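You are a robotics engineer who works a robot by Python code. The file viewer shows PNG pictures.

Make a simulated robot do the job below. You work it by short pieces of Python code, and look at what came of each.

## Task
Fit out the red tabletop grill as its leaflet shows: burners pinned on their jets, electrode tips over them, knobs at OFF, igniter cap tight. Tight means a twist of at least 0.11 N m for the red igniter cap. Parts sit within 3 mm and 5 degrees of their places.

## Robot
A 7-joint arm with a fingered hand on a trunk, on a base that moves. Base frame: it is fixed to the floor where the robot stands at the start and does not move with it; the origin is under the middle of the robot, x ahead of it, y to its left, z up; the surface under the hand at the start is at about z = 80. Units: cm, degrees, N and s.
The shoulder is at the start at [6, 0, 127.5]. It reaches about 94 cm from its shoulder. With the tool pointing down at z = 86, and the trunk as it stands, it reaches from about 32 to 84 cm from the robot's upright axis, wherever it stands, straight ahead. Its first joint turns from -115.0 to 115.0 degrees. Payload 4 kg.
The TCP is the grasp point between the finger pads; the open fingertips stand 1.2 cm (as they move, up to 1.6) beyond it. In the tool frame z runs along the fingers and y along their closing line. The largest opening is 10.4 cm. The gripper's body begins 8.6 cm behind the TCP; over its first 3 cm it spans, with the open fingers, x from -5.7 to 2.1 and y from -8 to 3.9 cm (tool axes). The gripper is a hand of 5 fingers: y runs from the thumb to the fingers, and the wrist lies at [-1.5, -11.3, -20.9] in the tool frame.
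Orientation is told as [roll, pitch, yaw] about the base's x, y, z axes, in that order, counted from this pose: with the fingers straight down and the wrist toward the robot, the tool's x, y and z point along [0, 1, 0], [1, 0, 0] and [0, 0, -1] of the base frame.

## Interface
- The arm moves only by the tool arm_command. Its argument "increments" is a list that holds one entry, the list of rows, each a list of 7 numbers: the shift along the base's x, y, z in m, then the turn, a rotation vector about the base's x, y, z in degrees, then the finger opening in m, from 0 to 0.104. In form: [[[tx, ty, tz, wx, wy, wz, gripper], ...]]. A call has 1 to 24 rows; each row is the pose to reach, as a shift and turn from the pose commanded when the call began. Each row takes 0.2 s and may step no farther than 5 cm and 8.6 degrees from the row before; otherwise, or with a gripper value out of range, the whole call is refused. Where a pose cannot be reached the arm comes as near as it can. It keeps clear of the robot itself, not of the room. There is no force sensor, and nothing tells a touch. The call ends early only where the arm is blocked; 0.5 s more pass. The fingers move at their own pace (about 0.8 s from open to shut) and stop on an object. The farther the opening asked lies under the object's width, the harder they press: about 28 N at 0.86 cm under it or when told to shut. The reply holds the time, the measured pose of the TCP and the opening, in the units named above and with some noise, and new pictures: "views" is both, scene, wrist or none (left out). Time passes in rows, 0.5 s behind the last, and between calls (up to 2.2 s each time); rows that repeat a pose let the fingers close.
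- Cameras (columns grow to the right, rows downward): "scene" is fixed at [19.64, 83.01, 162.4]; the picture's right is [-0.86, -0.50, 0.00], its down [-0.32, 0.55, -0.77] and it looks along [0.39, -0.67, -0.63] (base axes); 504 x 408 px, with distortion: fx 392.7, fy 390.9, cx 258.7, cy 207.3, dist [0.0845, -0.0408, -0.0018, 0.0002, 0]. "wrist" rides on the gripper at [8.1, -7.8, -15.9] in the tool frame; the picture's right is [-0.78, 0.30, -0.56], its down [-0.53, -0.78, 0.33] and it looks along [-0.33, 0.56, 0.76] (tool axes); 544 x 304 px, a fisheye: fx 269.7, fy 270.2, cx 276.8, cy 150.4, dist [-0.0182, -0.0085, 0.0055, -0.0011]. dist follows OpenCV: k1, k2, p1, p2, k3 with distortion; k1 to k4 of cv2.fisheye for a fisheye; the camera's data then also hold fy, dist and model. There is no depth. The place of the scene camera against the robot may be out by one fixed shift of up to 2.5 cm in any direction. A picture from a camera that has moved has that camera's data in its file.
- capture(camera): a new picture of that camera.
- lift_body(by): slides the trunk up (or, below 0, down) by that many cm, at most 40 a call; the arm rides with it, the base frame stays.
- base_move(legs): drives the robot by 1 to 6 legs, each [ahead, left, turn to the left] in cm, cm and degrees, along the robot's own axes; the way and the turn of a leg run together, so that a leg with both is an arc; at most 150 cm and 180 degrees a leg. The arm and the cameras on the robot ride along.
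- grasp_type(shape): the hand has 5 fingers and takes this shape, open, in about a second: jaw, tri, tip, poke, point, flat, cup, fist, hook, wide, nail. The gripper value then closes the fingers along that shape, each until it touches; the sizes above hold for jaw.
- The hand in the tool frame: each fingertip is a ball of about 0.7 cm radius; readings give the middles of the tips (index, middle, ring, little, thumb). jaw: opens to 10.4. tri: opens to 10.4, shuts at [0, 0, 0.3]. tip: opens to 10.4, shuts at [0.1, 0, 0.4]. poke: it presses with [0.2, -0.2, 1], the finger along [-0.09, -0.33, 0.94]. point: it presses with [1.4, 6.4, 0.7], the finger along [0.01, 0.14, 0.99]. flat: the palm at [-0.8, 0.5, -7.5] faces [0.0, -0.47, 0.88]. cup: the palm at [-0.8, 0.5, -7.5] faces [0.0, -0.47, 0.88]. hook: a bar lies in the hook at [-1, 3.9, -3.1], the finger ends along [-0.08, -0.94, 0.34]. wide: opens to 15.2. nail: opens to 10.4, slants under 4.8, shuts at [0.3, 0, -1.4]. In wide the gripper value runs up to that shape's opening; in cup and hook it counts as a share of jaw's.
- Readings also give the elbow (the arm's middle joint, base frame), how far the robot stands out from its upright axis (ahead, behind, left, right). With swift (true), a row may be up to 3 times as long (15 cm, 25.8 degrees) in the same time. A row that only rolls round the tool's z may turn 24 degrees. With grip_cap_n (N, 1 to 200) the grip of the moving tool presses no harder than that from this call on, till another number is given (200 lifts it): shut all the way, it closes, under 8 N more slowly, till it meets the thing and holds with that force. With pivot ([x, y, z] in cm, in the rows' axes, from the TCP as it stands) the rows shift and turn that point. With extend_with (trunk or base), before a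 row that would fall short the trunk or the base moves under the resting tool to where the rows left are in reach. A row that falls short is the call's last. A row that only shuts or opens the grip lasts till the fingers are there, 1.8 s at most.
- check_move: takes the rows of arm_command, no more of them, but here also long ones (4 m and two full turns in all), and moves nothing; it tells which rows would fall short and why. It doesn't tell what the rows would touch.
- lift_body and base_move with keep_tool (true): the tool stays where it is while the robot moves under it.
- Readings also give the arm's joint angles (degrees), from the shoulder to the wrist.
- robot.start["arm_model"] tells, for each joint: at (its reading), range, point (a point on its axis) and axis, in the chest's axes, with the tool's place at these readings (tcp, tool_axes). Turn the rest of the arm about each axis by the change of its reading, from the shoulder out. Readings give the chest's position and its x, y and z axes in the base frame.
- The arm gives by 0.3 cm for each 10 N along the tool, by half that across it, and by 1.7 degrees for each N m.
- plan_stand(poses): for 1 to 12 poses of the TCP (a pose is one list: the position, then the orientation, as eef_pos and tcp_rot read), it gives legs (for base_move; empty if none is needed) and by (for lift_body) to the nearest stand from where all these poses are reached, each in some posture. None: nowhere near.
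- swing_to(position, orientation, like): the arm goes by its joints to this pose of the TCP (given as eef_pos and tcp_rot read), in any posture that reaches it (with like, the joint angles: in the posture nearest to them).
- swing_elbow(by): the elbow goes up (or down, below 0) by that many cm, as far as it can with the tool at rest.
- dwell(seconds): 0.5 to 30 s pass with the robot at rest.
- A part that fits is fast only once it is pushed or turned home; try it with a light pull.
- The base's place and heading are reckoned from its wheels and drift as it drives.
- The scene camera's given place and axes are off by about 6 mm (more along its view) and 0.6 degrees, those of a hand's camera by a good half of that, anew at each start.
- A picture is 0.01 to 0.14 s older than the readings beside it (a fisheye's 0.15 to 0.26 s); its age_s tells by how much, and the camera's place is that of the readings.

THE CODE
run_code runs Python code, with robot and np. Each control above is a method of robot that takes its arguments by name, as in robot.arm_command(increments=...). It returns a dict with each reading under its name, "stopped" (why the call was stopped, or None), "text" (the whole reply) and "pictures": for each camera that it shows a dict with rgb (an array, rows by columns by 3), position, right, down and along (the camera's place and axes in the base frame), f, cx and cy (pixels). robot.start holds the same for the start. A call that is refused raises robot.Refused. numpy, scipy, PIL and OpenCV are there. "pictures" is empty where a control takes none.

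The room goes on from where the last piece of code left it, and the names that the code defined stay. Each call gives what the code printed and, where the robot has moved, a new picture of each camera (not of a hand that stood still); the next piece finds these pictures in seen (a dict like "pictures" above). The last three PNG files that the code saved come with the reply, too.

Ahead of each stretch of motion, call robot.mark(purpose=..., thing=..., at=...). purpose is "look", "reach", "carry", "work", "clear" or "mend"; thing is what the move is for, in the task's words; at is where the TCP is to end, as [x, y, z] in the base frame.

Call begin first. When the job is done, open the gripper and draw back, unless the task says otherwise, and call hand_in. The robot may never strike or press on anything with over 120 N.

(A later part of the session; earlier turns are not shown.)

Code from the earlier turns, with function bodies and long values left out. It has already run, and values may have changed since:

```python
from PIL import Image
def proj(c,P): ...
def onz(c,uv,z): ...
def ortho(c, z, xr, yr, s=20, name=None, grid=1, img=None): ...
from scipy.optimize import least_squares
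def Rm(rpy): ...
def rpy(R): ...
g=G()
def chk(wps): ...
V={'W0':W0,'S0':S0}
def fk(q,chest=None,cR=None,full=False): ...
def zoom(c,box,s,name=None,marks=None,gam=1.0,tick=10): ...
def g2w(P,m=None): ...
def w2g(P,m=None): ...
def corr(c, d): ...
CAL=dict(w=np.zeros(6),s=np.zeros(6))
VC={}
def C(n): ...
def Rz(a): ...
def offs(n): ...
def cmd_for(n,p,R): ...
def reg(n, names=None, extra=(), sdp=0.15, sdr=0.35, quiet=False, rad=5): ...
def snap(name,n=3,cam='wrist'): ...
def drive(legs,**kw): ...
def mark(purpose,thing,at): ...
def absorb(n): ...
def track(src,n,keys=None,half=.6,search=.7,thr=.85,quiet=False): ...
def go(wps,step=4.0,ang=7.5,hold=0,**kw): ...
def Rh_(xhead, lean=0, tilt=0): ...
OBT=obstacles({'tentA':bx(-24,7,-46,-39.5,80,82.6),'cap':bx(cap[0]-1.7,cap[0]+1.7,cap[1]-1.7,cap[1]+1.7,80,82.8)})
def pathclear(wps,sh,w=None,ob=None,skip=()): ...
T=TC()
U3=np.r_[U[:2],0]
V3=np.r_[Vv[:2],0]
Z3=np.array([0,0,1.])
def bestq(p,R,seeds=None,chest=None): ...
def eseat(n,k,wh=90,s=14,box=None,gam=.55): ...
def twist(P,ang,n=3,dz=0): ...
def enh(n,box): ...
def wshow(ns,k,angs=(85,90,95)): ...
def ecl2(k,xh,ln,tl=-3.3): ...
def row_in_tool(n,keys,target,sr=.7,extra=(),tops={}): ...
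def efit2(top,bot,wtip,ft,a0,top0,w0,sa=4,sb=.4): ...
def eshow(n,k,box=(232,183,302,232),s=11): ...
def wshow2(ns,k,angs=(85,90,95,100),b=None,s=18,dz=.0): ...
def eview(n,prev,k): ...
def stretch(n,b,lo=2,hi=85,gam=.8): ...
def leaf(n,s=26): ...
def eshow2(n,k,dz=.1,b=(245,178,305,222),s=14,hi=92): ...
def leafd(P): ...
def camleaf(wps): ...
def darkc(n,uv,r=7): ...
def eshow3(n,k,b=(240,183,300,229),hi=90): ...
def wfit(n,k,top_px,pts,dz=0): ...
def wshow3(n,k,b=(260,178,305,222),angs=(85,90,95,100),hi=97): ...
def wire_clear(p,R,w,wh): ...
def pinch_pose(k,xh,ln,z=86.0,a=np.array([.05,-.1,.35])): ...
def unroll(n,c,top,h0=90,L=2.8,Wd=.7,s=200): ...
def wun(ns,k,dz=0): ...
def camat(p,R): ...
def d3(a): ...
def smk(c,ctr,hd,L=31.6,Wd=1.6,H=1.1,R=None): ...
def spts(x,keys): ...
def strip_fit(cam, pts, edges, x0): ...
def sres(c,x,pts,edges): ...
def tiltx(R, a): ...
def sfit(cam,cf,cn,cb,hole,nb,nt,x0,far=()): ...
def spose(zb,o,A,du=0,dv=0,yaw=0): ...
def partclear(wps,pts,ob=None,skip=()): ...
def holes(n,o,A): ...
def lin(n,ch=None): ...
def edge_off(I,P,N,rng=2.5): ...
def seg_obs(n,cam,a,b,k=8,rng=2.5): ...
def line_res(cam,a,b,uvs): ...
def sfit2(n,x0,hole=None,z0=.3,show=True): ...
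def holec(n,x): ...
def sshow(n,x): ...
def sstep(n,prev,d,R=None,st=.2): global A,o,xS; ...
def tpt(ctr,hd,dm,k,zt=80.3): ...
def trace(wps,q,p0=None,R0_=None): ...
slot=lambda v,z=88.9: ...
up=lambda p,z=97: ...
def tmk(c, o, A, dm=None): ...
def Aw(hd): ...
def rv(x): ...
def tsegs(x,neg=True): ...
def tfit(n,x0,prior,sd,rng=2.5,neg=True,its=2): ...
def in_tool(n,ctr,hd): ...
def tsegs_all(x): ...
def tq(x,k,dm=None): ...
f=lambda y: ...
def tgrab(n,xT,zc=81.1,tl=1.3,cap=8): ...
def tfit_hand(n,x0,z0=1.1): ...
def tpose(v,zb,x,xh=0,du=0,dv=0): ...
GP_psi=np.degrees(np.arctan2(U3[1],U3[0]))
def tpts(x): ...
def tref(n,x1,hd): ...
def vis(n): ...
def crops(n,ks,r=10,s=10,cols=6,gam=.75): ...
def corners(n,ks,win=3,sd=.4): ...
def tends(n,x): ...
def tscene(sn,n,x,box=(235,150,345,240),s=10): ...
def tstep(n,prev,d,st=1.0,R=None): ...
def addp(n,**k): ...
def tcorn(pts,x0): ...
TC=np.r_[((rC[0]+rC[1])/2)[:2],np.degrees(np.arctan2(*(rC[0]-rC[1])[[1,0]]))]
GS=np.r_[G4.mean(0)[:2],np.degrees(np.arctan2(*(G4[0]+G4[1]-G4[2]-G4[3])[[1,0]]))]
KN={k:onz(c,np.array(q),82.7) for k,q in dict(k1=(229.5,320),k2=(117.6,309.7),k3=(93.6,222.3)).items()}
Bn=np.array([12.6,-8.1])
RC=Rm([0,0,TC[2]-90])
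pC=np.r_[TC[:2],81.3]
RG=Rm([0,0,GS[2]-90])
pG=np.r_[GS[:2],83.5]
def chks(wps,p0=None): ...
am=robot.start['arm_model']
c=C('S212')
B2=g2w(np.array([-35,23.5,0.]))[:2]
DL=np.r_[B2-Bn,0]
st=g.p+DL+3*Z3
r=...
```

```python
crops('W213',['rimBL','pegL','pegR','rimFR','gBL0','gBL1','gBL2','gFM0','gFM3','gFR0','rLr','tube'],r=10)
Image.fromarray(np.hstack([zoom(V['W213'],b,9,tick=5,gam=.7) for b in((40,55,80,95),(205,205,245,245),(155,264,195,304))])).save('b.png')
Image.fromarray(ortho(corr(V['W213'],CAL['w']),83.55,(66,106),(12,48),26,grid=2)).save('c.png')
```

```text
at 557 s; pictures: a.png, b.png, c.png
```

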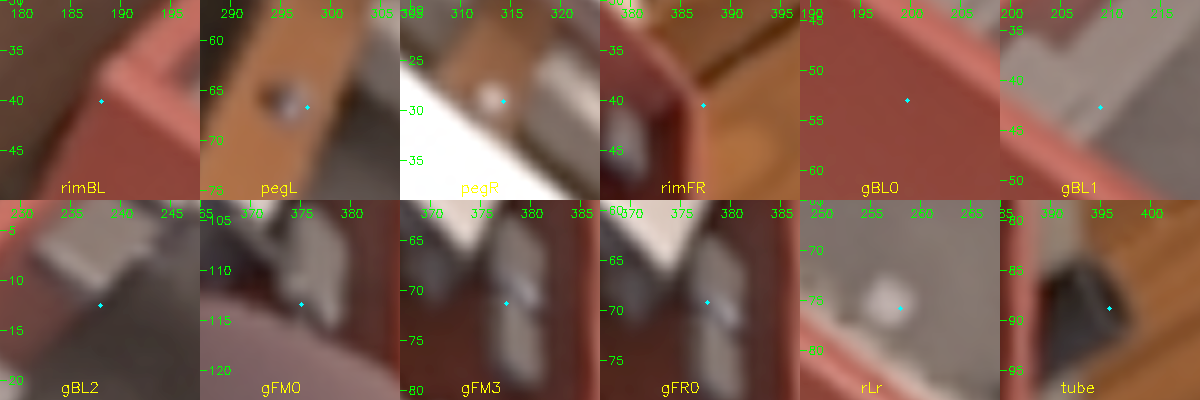

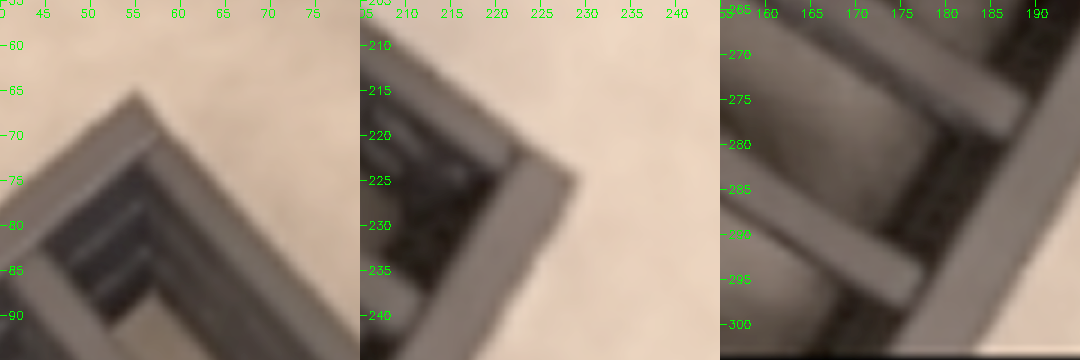

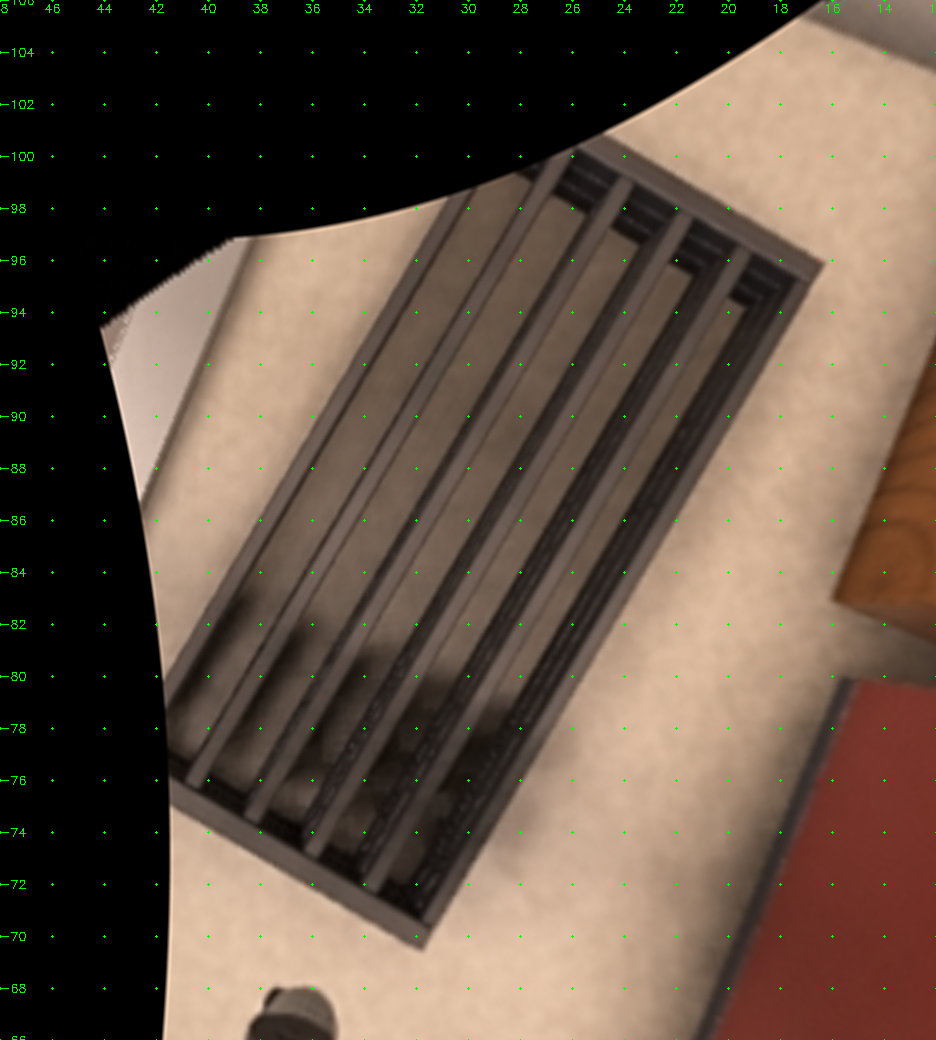

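```python
addp('W213',rimBL=(187.5,37.3,.7),pegL=(296.2,66.4,.5),pegR=(313.2,28.8,.5),rimFR=(387,39.3,.8),gBL2=(237.9,11.2,.5),rLr=(256.8,75.1,.5))
reg('W213',sdp=.6); absorb('W213'); reg('W213')
OBT['tentC']=np.r_[w2g(np.r_[TC[:2],81.4]),15.3,3,1.2]; OBT['grates']=np.r_[w2g(np.r_[GS[:2],81.9]),16.2,9.1,1.65]
for k in('tentA',): OBT.pop(k,None)
ph=np.r_[TC[:2],85.6]
wps=[(np.array([88,39,92]),RC,7.4),(ph+np.array([-1,0,2]),RC,7.4),(ph,RC,7.4,2)]
r=chk(wps); pathclear(wps,'tri')
if 'every row' in r['text']:
    mark('reach','heat tent',ph); go(wps,hold=1); snap('W214',3); print(g.last['fingertips'],g.last['elbow'])
    x0=in_tool('W214',np.r_[TC[:2],80.3],TC[2]); print(x0.round(2))
    Image.fromarray(zoom(V['W214'],(20,50,420,304),3,gam=.8,marks=tmk(T,x0[:3],rv(x0[3:])))).save('a.png')
```

```text
W213 reg [-0.02  0.21  0.05  0.18  0.22 -0.23] res {'rimBL': [-0.1, 0.9], 'pegL': [0.5, -0.5], 'pegR': [0.2, -0.1], 'rimFR': [-0.7, 1.2], 'gBL2': [-0.6, 0.1], 'rLr': [0.2, -0.3]} offs [ 0.13 -0.35  0.01] [-0.21 -0.5  -0.15]
odo [-0.097 -0.263  0.309]
W213 reg [-0.04  0.04 -0.01  0.05  0.2  -0.17] res {'rimBL': [-0.2, 0.9], 'pegL': [0.4, -0.5], 'pegR': [0.3, -0.1], 'rimFR': [-0.5, 1.3], 'gBL2': [-0.6, 0.1], 'rLr': [0.1, -0.4]} offs [ 0.05 -0.26 -0.06] [-0.29 -0.46 -0.04]
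every row is in reach
fingertips at the last pose, as now bent (base frame): [[96.7, 37.6, 85.1], [95.0, 38.3, 85.1], [95.5, 43.6, 91.0], [94.5, 44.1, 91.7], [99.2, 46.2, 85.2]]
min clear 1.73 ('index', 'grates') row 17 of 18
t 559.6 pos [97.18 42.24 85.52] rot [  -0.3    0.  -112.5] w 7.41 | cmd [97.19 42.25 85.6 ] [   0.     0.  -112.3] | q [-33.1, 103.2, -68.1, 35.5, 45.1, 82.4, 119.0] 
[[0.88, 4.45, 0.41], [-0.88, 4.44, 0.37], [-2.51, -0.71, -5.52], [-3.58, -0.83, -6.1], [-0.08, -4.48, 0.3]] [68.31, 54.67, 120.26]
[ 0.17  0.12  5.27  0.05  0.41 -0.12]
at 560 s; pictures: scene, wrist, a.png
```

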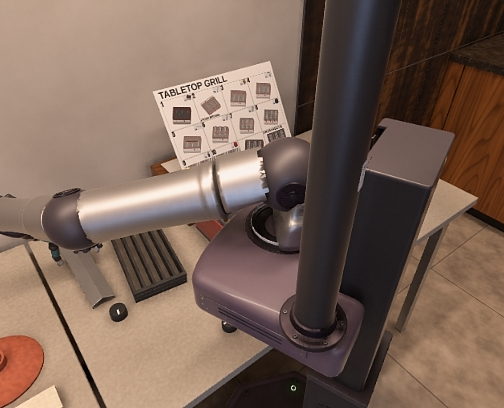

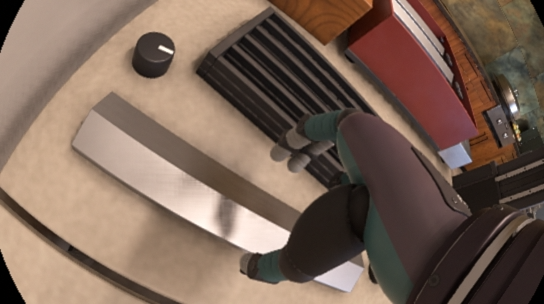

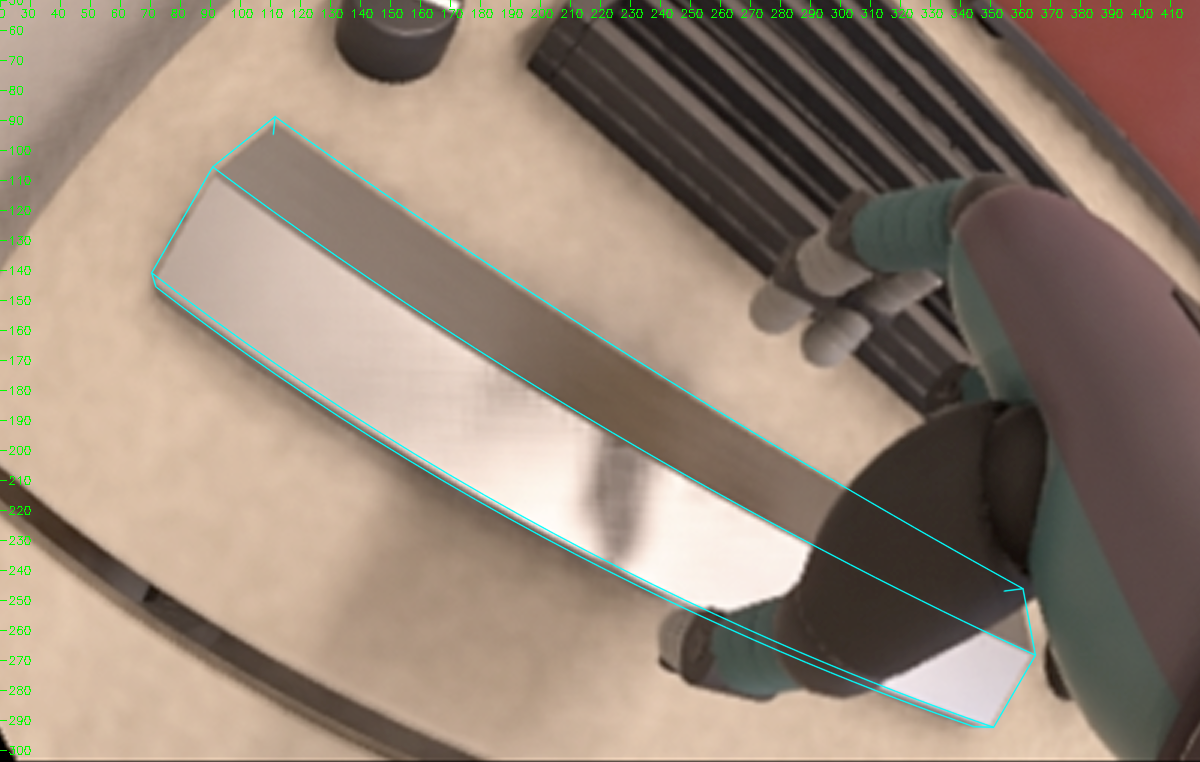

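```python
x=tfit('W214',x0,x0,np.array([.5,.5,.3,.15,.15,3]),rng=2.2)
ks=[(1,1,'e'),(1,0,'r'),(1,-1,'e'),(-1,0,'r'),(-1,-1,'e')]; pts=np.array([(111.7,90.5),(90.7,107.3),(71,142.3),(364.7,268.3),(350.7,292.5)])
r=least_squares(lambda y:np.r_[np.concatenate([(proj(T,tq(y,k))-uv)/.5 for k,uv in zip(ks,pts)]),(y-x0)/np.array([1,1,.3,.15,.2,3])],x0); print(r.x.round(2)); x=(r.x+x)/2
zc=g.p[2]-x[2]+1.1-.12; print(zc)
pg=tgrab('W214',x,zc=zc,tl=1.0); snap('W215',2); print(offs('W215')[0],offs('W214')[0])
ft=np.array(g.last['fingertips'])
if ft[0,1]-ft[4,1]<7.15:
    mark('carry','heat tent',pg+1.7*Z3); go([(pg+1.7*Z3,None,None,.6)],hold=2); print(np.array(g.last['fingertips'])[[0,1,4]].tolist())
snap('W216',2); xT=np.array([0,-.15,1.15,-.7,.4,0])
Image.fromarray(np.vstack([np.hstack([zoom(V[n],b,6,gam=.8,marks=tmk(T,xT[:3],rv(xT[3:]))) for b in((45,50,130,145),(305,209,390,304))]) for n in('W215','W216')])).save('a.png')
```

```text
W214 [ 0.04  0.19  5.47 -0.98  0.68 -0.79] rms 1.37 [0.1, -0.3, -0.1, 0.3, 0.3, -0.5]
[ 0.1   0.09  5.39  0.05  0.36 -0.23]
81.15148447960297
t 560.9 pos [97.26 41.95 81.24] rot [  -0.1   -0.6 -111.9] w 7.01 | cmd [97.12 41.99 81.15] [   0.    -1.  -111.8] | q [-28.7, 108.3, -67.8, 26.0, 43.9, 82.7, 123.9] 
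t 562.4 pos [97.44 41.95 81.21] rot [   0.    -0.5 -111.9] w 5.31 | cmd [97.12 41.99 81.15] [   0.    -1.  -111.8] | q [-28.6, 108.3, -67.7, 25.8, 43.9, 82.6, 123.9] 
[[0.79, 3.2, 0.42], [-0.97, 3.13, 0.38], [-0.02, -3.78, 0.35]]
[-0.04  -0.209 -0.21 ] [ 0.07  -0.165  0.025]
t 564.0 pos [97.09 42.1  82.77] rot [  -0.1   -0.7 -112. ] w 5.19 | cmd [97.12 41.99 82.85] [   0.    -1.  -111.8] | q [-31.4, 106.6, -69.6, 31.0, 46.2, 82.5, 121.2] 
[[0.85, 3.1, 0.41], [-0.92, 3.13, 0.45], [-0.08, -3.69, 0.3]]
at 564 s; pictures: scene, wrist, a.png
```

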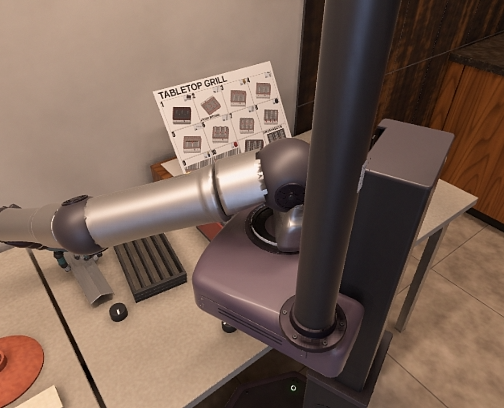

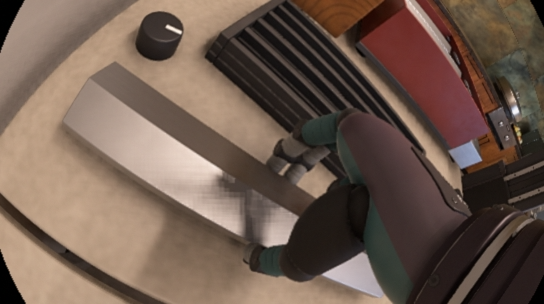

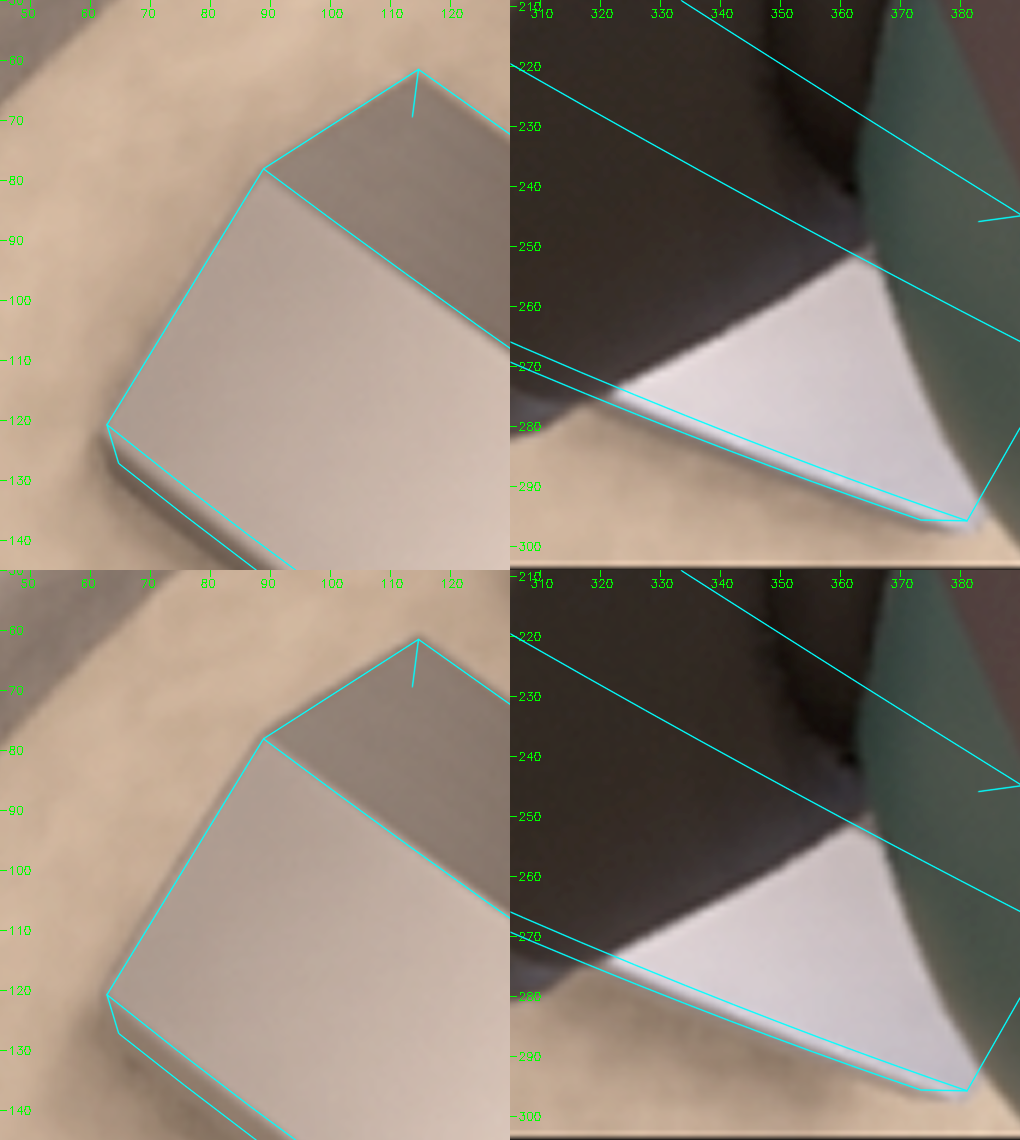

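```python
xT=tcorn(np.array([(114.7,61.2),(88.5,77.7),(62.3,120.8),(381,296.8)]),xT)
pT,RT=tpose(14,94.0,xT); pT=pT+np.array([.08,-.12,-.1]); print(pT,rpy(RT))
G=lambda u,v,z:g2w(np.array([u,v,z],float))
wps=[(g.p+np.array([-1.5,.5,5]),None,None,2.2),(G(11,49,94),RT,None,3),(G(1,34,97),RT,None,3),(pT+1.5*Z3+1.0*V3,RT,None,3),(pT,RT,None,1.5)]
r=chk(wps); pathclear(wps,'tri',5.5,skip=('tentC',)); partclear(wps,tpts(xT),skip=('table','tentC'))
if 'every row' in r['text']:
    mark('carry','heat tent',tpose(14,88,xT)[0])
    go(wps,step=3,ang=5.5,hold=2); snap('W217',3); print(np.array(g.last['fingertips'])[[0,1,4]].tolist())
    vis('W217'); crops('W217',['gBL0','gBL1','gBL3','gBM0','gBM1','gBM2','gBM3','gBR0','pegL','rimBL','rimBR','flBL'])
    Image.fromarray(np.hstack([zoom(V['W217'],b,7,gam=.8,marks=tmk(T,xT[:3],rv(xT[3:]))) for b in((45,50,130,145),(305,209,390,304))])).save('b.png')
```

```text
[-0.01 -0.22  1.11 -0.79  0.51  0.14] [-0.1  0.   0.1  0.2  0.  -0.2 -0.  -0.1]
[62.103 13.287 95.006] [  -0.508    0.795 -111.692]
every row is in reach
fingertips at the last pose, as now bent (base frame): [[62.0, 10.0, 94.5], [60.3, 10.7, 94.5], [60.2, 14.4, 101.5], [59.1, 15.0, 102.0], [63.7, 16.7, 94.7]]
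min clear 1.6 ('index', 'grates') row 0 of 25
part clear (1.39, 'back', 24, array([62.1, 13.3, 95. ]))
t 567.3 pos [72.66 33.28 96.71] rot [  -0.6    0.9 -111.7] w 5.18 | cmd [72.58 33.28 96.57] [  -0.5    0.8 -111.7] | q [-64.2, 82.4, -65.1, 113.6, 52.3, 54.3, 84.5] 
t 570.0 pos [62.18 13.31 94.85] rot [  -0.6    0.8 -111.7] w 5.18 | cmd [62.1  13.29 95.01] [  -0.5    0.8 -111.7] | q [-25.8, 74.1, -52.9, 127.7, 74.9, 17.2, 33.3] 
[[0.85, 3.1, 0.41], [-0.9, 3.15, 0.42], [0.02, -3.78, 0.27]]
padL [127.7 169.3]; sockL [306.4 238. ]; stemL [369.6 282.9]; fLl [287.4 270.6]; rLl [161.  205.5]; fLr [295.7 244.6]; rLr [176.5 176.7]; padM [191.8  78.3]; sockM [329.4 153.1]; stemM [384.6 192.5]; fMl [317.2 171.3]; rMl [220.8 102.1]; fMr [322.4 152.1]; rMr [232.3  84.3]; padR [237.1  25.5]; sockR [342.9  94.5]; stemR [390.  125.8]; fRl [335.1 102.4]; rRl [261.5  41.6]; fRr [338.  90.]; rRr [268.7  31.6]; pegL [242.6 152.5]; rimBL [ 22.5 182.2]; flBL [ 57.2 202. ]; pegR [281.9  72.4]; rimFR [390.8  75.9]; panFR [395.5 112.9]; panBR [371.5  87.4]; tube [398.5 152.3]; gBL0 [ 51.3 190.4]; gBL1 [ 66.9 164.8]; gBL2 [129.1  82.9]; gBL3 [144.3  66.4]; gFL2 [358.8 234.8]; gFL3 [362.1 217.5]; gBM0 [149.4  61. ]; gBM1 [163.3  47. ]; gBM2 [206.6   8. ]; gBM3 [215.7   0.5]; gFM0 [363.2 211.6]; gFM1 [365.9 195.6]; gFM2 [373.1 143.3]; gFM3 [374.4 131.7]; gFR0 [374.8 127.8]; gFR1 [375.7 117.3]; gFR2 [378.2  83.8]; gFR3 [378.6  76.5];
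at 570 s; pictures: scene, wrist, a.png, b.png
```

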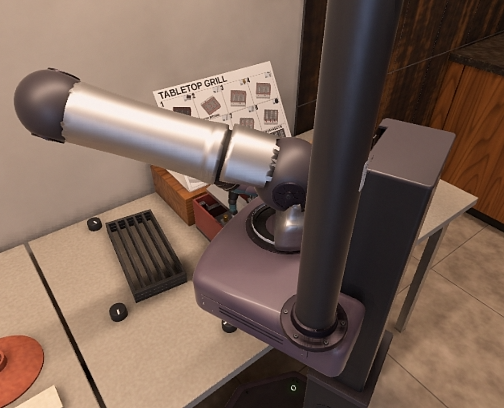

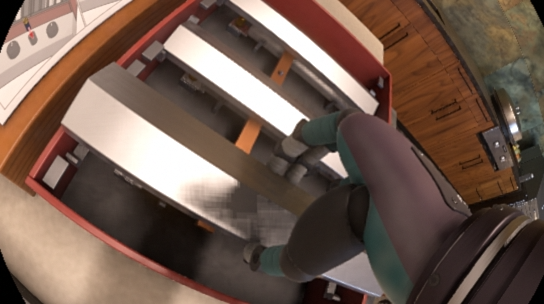

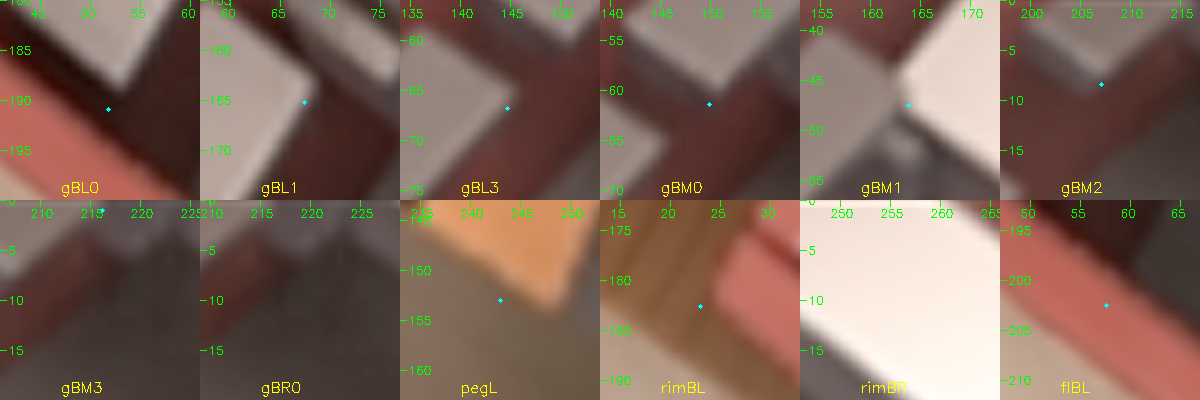

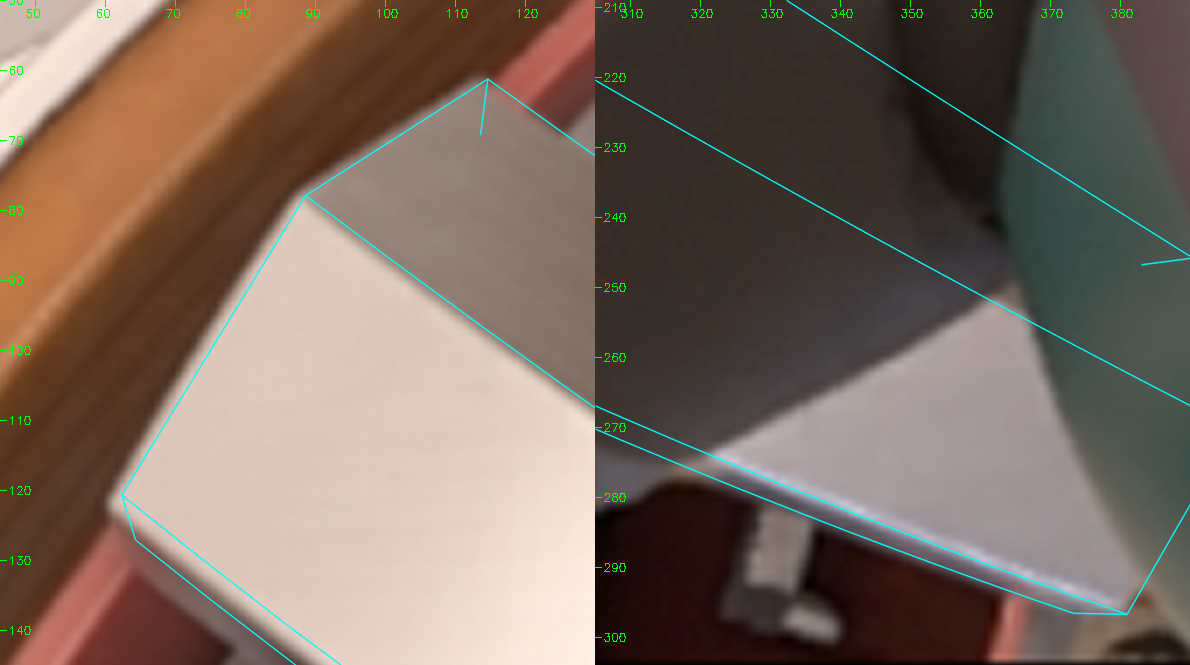

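```python
addp('W217',gBL0=(52.8,189.3,.4),gBL1=(68.3,163.2,.4),gBL3=(145.1,65.2,.4),gBM0=(150.3,60.2,.4),gBM2=(206.6,7.4,.6),rimBL=(24,181.3,.8))
reg('W217')
print(xT)
E=tends('W217',xT); print(E)
```

```text
W217 reg [-0.04  0.08 -0.1  -0.16 -0.02  0.14] res {'gBL0': [-0.1, -0.2], 'gBL1': [-0.0, 0.3], 'gBL3': [0.0, 0.2], 'gBM0': [-0.1, -0.2], 'gBM2': [0.3, -0.2], 'rimBL': [-0.0, -0.4]} offs [ 0.11 -0.3   0.03] [-0.18 -0.21  0.17]
[-0.005 -0.218  1.109 -0.794  0.509  0.142]
ends [[15.19, 14.11, 93.8], [-15.38, 14.2, 93.94]] roll -0.1
[array([15.193, 14.11 , 93.799]), array([-15.381,  14.199,  93.939])]
at 570 s; pictures: none, as the robot has not moved
```

```python
import inspect
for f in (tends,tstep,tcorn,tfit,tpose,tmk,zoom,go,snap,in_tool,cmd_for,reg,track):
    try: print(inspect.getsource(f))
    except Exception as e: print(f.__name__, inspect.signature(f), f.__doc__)
print(g.p,rpy(g.R),g.w)
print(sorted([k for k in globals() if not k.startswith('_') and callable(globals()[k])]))
```

```text
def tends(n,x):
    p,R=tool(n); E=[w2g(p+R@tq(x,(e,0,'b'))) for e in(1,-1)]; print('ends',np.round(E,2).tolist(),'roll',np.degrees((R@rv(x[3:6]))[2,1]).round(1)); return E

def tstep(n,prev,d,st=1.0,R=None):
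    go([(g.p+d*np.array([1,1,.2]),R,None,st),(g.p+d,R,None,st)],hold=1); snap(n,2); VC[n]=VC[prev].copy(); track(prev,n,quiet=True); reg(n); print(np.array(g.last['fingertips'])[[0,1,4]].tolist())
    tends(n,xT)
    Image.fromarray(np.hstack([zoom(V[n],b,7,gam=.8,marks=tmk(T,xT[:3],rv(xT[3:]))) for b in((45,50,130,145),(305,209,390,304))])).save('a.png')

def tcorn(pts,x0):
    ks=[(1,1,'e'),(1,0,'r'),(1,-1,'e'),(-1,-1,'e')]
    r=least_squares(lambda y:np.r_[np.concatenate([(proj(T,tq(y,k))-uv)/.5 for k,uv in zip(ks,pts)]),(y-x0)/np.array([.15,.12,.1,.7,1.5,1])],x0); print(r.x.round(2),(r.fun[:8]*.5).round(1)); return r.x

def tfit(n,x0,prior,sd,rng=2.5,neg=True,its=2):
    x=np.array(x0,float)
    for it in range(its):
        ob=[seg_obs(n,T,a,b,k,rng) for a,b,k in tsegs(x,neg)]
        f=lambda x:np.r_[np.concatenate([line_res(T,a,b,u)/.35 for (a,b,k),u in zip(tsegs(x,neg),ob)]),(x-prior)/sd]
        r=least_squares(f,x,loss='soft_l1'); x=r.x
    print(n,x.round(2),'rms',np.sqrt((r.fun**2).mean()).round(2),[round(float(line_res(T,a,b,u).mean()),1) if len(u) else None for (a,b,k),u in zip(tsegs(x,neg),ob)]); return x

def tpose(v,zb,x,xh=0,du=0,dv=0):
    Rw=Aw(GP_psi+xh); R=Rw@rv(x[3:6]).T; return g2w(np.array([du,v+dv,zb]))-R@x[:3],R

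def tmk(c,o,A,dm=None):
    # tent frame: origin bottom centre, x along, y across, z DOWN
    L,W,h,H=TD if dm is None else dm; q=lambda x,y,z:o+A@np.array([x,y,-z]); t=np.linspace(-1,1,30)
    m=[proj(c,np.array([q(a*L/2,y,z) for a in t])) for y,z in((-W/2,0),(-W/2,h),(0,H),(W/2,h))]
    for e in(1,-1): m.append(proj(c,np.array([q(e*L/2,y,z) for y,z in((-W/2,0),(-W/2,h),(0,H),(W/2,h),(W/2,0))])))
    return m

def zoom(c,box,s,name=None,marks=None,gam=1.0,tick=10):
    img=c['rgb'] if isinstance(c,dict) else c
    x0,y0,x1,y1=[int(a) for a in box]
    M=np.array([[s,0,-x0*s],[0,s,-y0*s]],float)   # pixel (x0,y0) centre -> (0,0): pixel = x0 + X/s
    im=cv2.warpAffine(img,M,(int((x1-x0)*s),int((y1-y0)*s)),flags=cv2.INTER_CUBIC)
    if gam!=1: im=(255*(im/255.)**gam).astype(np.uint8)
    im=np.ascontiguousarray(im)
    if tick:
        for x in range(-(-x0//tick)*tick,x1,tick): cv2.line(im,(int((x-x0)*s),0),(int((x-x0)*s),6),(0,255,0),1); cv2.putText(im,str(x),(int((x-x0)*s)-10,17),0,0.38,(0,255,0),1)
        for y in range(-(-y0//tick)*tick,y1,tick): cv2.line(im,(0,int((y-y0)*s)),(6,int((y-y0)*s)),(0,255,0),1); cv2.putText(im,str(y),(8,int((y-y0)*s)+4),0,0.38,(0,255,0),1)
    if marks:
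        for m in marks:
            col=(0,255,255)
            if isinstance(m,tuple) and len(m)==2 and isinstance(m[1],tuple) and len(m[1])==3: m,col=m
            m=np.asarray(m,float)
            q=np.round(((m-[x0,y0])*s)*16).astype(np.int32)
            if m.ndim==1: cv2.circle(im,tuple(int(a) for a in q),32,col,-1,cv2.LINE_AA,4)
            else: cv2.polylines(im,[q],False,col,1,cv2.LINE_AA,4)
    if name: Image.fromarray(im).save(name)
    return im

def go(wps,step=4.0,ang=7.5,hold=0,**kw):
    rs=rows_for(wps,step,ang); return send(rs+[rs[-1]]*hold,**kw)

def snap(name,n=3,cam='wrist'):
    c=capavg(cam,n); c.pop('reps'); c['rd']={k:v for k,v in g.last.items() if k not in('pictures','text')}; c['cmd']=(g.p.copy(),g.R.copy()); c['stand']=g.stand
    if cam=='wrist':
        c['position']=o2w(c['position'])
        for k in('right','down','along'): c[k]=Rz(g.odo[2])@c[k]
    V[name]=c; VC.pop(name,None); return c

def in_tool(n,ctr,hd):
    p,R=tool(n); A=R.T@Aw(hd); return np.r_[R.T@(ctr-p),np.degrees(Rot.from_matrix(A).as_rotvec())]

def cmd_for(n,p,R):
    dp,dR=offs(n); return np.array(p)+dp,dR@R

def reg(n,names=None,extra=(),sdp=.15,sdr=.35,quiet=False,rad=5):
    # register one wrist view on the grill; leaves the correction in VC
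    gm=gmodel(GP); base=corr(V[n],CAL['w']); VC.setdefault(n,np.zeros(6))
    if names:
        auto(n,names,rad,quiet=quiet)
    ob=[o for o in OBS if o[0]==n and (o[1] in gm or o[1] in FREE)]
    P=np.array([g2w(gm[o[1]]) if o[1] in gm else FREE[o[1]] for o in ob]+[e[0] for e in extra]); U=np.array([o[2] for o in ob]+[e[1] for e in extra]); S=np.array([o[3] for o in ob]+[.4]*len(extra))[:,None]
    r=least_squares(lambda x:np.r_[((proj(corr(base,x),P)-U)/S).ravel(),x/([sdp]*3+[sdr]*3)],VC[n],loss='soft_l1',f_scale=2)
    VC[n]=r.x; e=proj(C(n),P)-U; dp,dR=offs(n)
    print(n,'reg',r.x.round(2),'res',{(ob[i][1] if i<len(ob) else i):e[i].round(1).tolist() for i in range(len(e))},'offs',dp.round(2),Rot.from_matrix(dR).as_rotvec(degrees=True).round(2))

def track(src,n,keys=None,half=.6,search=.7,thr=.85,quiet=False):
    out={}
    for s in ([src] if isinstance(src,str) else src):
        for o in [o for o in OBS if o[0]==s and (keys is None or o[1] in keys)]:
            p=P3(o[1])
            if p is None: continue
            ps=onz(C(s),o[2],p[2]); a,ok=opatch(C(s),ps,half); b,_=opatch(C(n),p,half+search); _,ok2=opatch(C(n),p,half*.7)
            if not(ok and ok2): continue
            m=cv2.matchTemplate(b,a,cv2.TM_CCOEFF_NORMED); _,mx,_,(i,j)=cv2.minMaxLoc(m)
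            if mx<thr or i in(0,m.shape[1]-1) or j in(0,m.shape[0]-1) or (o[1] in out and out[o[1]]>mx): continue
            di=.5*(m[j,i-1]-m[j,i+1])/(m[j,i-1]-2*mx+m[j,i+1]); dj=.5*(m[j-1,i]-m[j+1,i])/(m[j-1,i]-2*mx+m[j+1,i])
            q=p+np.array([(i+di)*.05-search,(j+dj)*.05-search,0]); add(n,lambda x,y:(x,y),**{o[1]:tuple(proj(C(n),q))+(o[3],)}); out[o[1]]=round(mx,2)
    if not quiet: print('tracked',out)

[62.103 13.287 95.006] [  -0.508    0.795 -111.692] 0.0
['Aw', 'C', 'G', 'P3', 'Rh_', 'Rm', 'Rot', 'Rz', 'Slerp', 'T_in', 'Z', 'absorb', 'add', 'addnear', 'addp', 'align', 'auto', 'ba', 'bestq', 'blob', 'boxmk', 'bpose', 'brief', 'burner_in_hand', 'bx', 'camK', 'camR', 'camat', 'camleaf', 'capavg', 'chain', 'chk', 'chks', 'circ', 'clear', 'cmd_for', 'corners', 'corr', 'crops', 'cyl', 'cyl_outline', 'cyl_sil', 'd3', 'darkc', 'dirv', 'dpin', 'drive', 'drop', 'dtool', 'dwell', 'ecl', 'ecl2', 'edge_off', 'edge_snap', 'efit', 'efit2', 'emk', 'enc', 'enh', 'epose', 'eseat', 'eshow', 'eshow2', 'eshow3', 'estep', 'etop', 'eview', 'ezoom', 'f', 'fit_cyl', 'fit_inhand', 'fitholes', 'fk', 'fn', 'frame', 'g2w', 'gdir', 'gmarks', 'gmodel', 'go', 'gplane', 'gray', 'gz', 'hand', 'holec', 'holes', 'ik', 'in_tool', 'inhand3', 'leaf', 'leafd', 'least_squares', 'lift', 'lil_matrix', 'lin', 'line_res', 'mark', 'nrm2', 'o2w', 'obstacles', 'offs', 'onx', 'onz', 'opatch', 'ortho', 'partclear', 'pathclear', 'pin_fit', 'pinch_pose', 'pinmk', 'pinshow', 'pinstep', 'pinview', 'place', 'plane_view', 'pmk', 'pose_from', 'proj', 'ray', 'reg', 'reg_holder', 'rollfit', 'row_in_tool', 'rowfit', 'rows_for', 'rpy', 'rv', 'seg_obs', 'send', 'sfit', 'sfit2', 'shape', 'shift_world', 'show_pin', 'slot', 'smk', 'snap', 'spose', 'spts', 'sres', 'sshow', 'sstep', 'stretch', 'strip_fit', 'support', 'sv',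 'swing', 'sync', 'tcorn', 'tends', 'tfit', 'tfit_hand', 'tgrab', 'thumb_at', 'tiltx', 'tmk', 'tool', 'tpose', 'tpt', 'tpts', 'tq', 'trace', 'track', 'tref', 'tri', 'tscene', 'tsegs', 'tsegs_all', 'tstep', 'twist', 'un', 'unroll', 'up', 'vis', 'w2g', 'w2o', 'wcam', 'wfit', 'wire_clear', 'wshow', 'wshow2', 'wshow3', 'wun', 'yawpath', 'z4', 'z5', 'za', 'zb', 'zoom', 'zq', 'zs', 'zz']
at 570 s; pictures: none, as the robot has not moved
```

```python
Image.fromarray(np.hstack([zoom(V['W217'],b,7,gam=.8,marks=tmk(T,xT[:3],rv(xT[3:]))) for b in((45,50,130,145),(305,209,390,304))])).save('a.png')
zoom(V['W217'],(0,0,544,304),2.5,'b.png',gam=.8,tick=50);
x2=tcorn(np.array([(114.3,60.8),(87.8,77.7),(61.0,121.3),(380.5,296.0)]),xT); tends('W217',x2)
```

```text
[-0.03 -0.24  1.07 -0.74  1.13 -0.25] [-0.4 -0.1  0.   0.1  0.3 -0.1 -0.   0.1]
ends [[15.17, 14.24, 94.01], [-15.41, 14.12, 93.82]] roll -0.2
at 570 s; pictures: a.png, b.png
```

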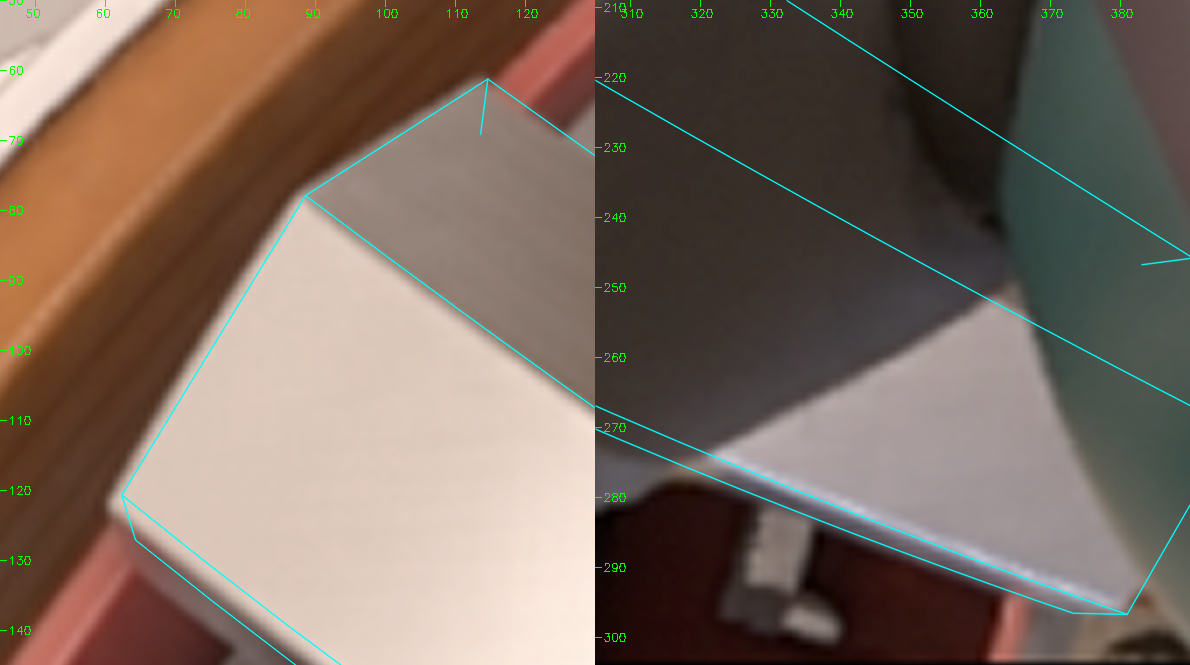

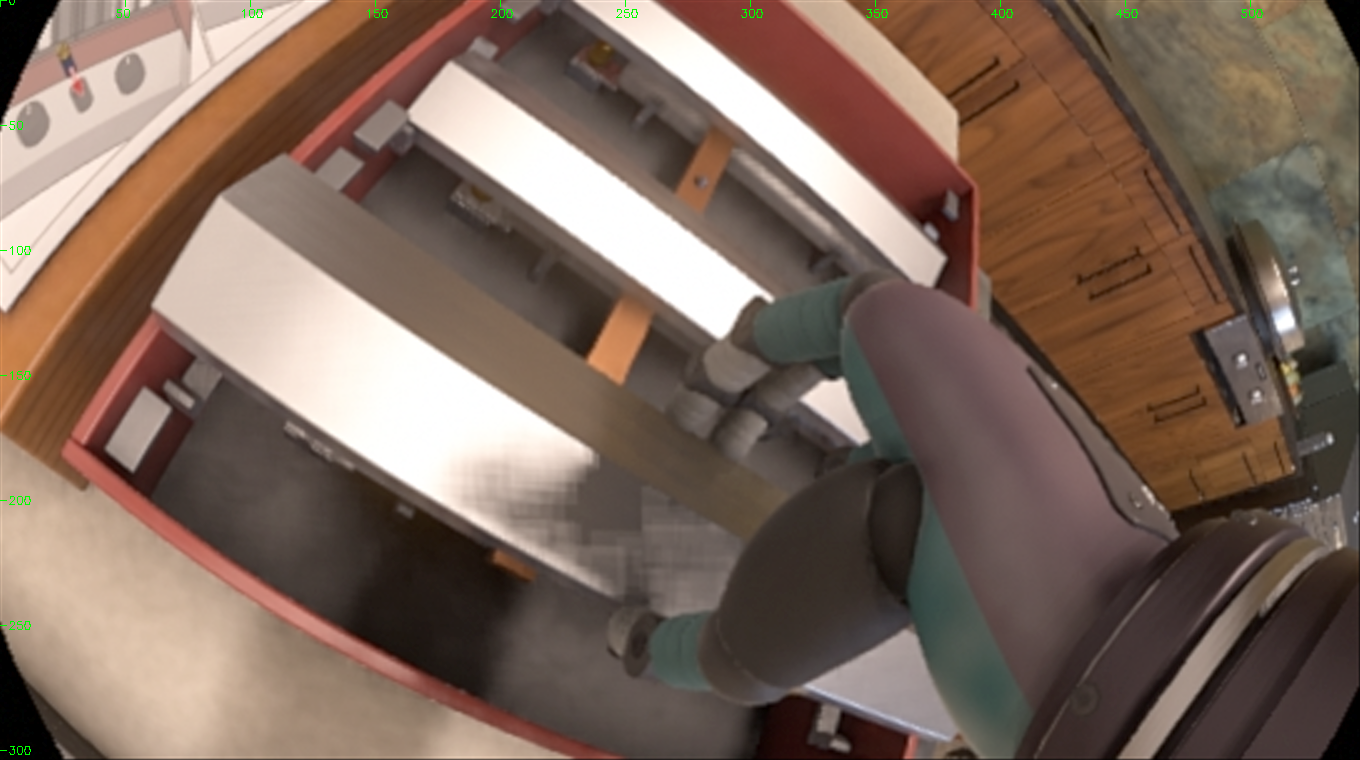

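```python
xT=x2
mark('carry','heat tent (left)',g2w(np.array([0,14,89.3])))
d=0.12*U3-0.18*V3
tstep('W218','W217',d-2.3*Z3,R=Rz(-0.2)@g.R)
```

```text
t 571.3 pos [62.16 13.02 92.64] rot [  -0.6    0.8 -111.7] w 5.18 | cmd [62.15 13.08 92.71] [  -0.5    0.8 -111.9] | q [-22.7, 75.7, -48.6, 125.6, 78.2, 13.9, 31.5] 
W218 reg [ 0.11  0.12 -0.09 -0.06  0.17  0.03] res {'gBL0': [-0.1, -0.3], 'gBL1': [-0.0, 0.3], 'gBL3': [0.1, 0.1], 'gBM0': [0.0, -0.3], 'rimBL': [0.0, 0.4]} offs [ 0.08 -0.22 -0.18] [-0.14 -0.52  0.  ]
[[0.85, 3.1, 0.41], [-0.9, 3.15, 0.42], [0.02, -3.78, 0.27]]
ends [[15.33, 13.98, 91.85], [-15.24, 13.88, 91.8]] roll 0.0
at 571 s; pictures: scene, wrist, a.png
```

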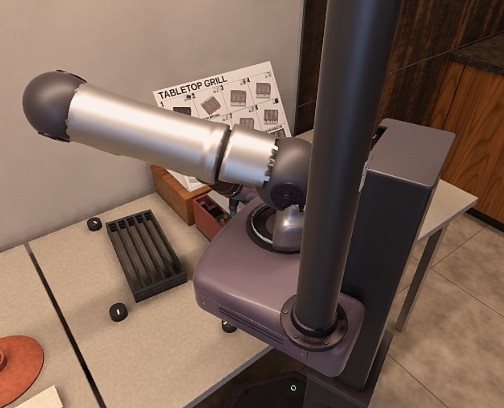

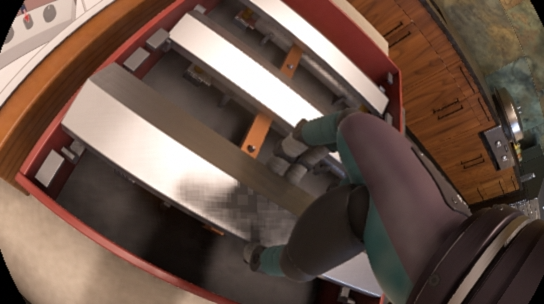

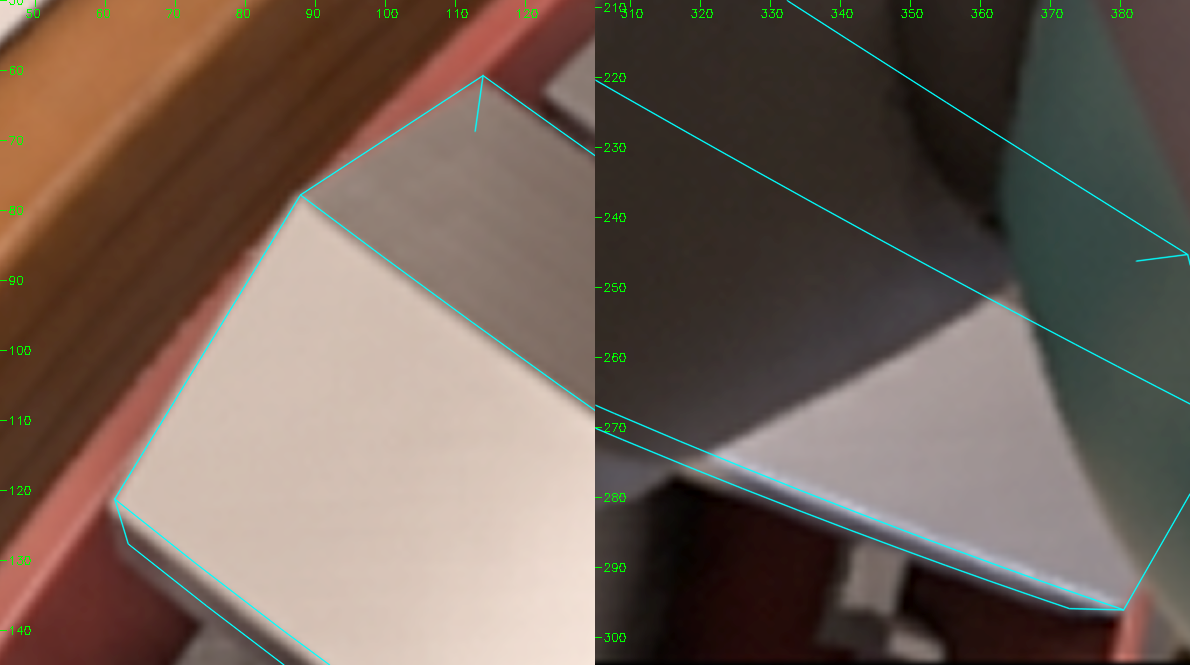

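```python
d=-0.03*U3+0.07*V3
tstep('W219','W218',d-3.7*Z3,R=Rz(-0.1)@g.R)
```

```text
t 573.1 pos [62.21 13.18 89.04] rot [  -0.7    0.7 -111.8] w 5.18 | cmd [62.15 13.15 89.01] [  -0.5    0.8 -112. ] | q [-18.9, 78.6, -42.6, 122.4, 84.3, 9.0, 27.8] 
W219 reg [ 0.03 -0.03  0.03 -0.06  0.02  0.03] res {'gBL0': [-0.3, 0.1], 'gBL1': [0.3, -0.1], 'gBL3': [0.1, 0.3], 'gBM0': [-0.2, -0.3]} offs [ 0.07 -0.17 -0.09] [-0.05 -0.32 -0.15]
[[0.85, 3.1, 0.41], [-0.87, 3.07, 0.34], [0.03, -3.68, 0.27]]
ends [[15.34, 14.02, 88.12], [-15.24, 13.9, 87.95]] roll 0.0
at 573 s; pictures: scene, wrist, a.png
```

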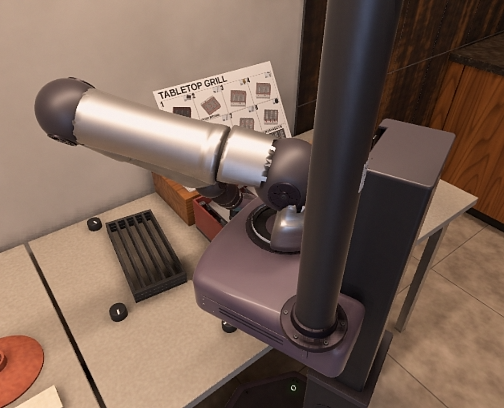

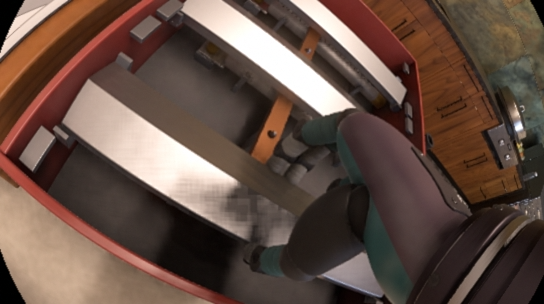

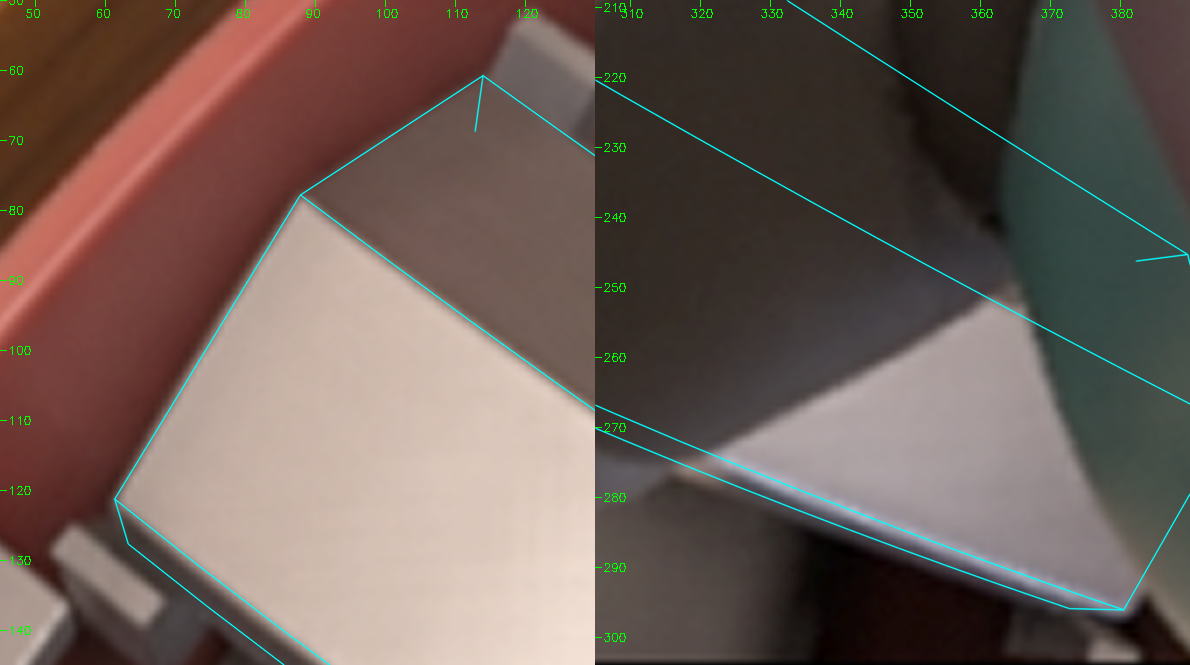

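```python
mark('clear','heat tent (left)',g.p+5*Z3)
go([(g.p-0.05*Z3,None,7.1)],hold=2)
go([(g.p+1.5*Z3,None,None,1.5),(g.p+5.5*Z3,None,None,3)],hold=1)
snap('W220',2); VC['W220']=VC['W219'].copy(); track(['W217','W218'],'W220'); reg('W220')
x=in_tool('W220',g2w(np.array([0,14,88.05])),GP_psi)
zoom(V['W220'],(0,0,544,304),2.5,'a.png',gam=.8,tick=50,marks=tmk(T,x[:3],rv(x[3:])));
```

```text
t 574.9 pos [62.24 13.13 88.95] rot [  -0.7    0.8 -112. ] w 7.09 | cmd [62.15 13.15 88.96] [  -0.5    0.8 -112. ] | q [-18.7, 78.7, -42.3, 122.2, 84.5, 8.9, 27.5] 
t 576.1 pos [62.18 13.09 94.42] rot [  -0.7    0.8 -112. ] w 7.09 | cmd [62.15 13.15 94.46] [  -0.5    0.8 -112. ] | q [-24.7, 74.1, -51.8, 127.1, 74.8, 16.2, 33.3] 
tracked {'gBL0': 0.99, 'gBL1': 0.99, 'gBL3': 1.0, 'gBM0': 0.99, 'gBM2': 0.99, 'rimBL': 0.98}
W220 reg [ 0.    0.11  0.12 -0.2   0.18 -0.07] res {'gBL1': [0.1, 0.3], 'gBM0': [-0.0, -0.2], 'gBM2': [0.1, -0.1], 'rimBL': [-0.0, 0.0], 'gBL0': [0.0, -0.3], 'gBL3': [-0.0, 0.3]} offs [ 0.06 -0.22  0.15] [-0.29 -0.43 -0.13]
at 576 s; pictures: scene, wrist, a.png
```

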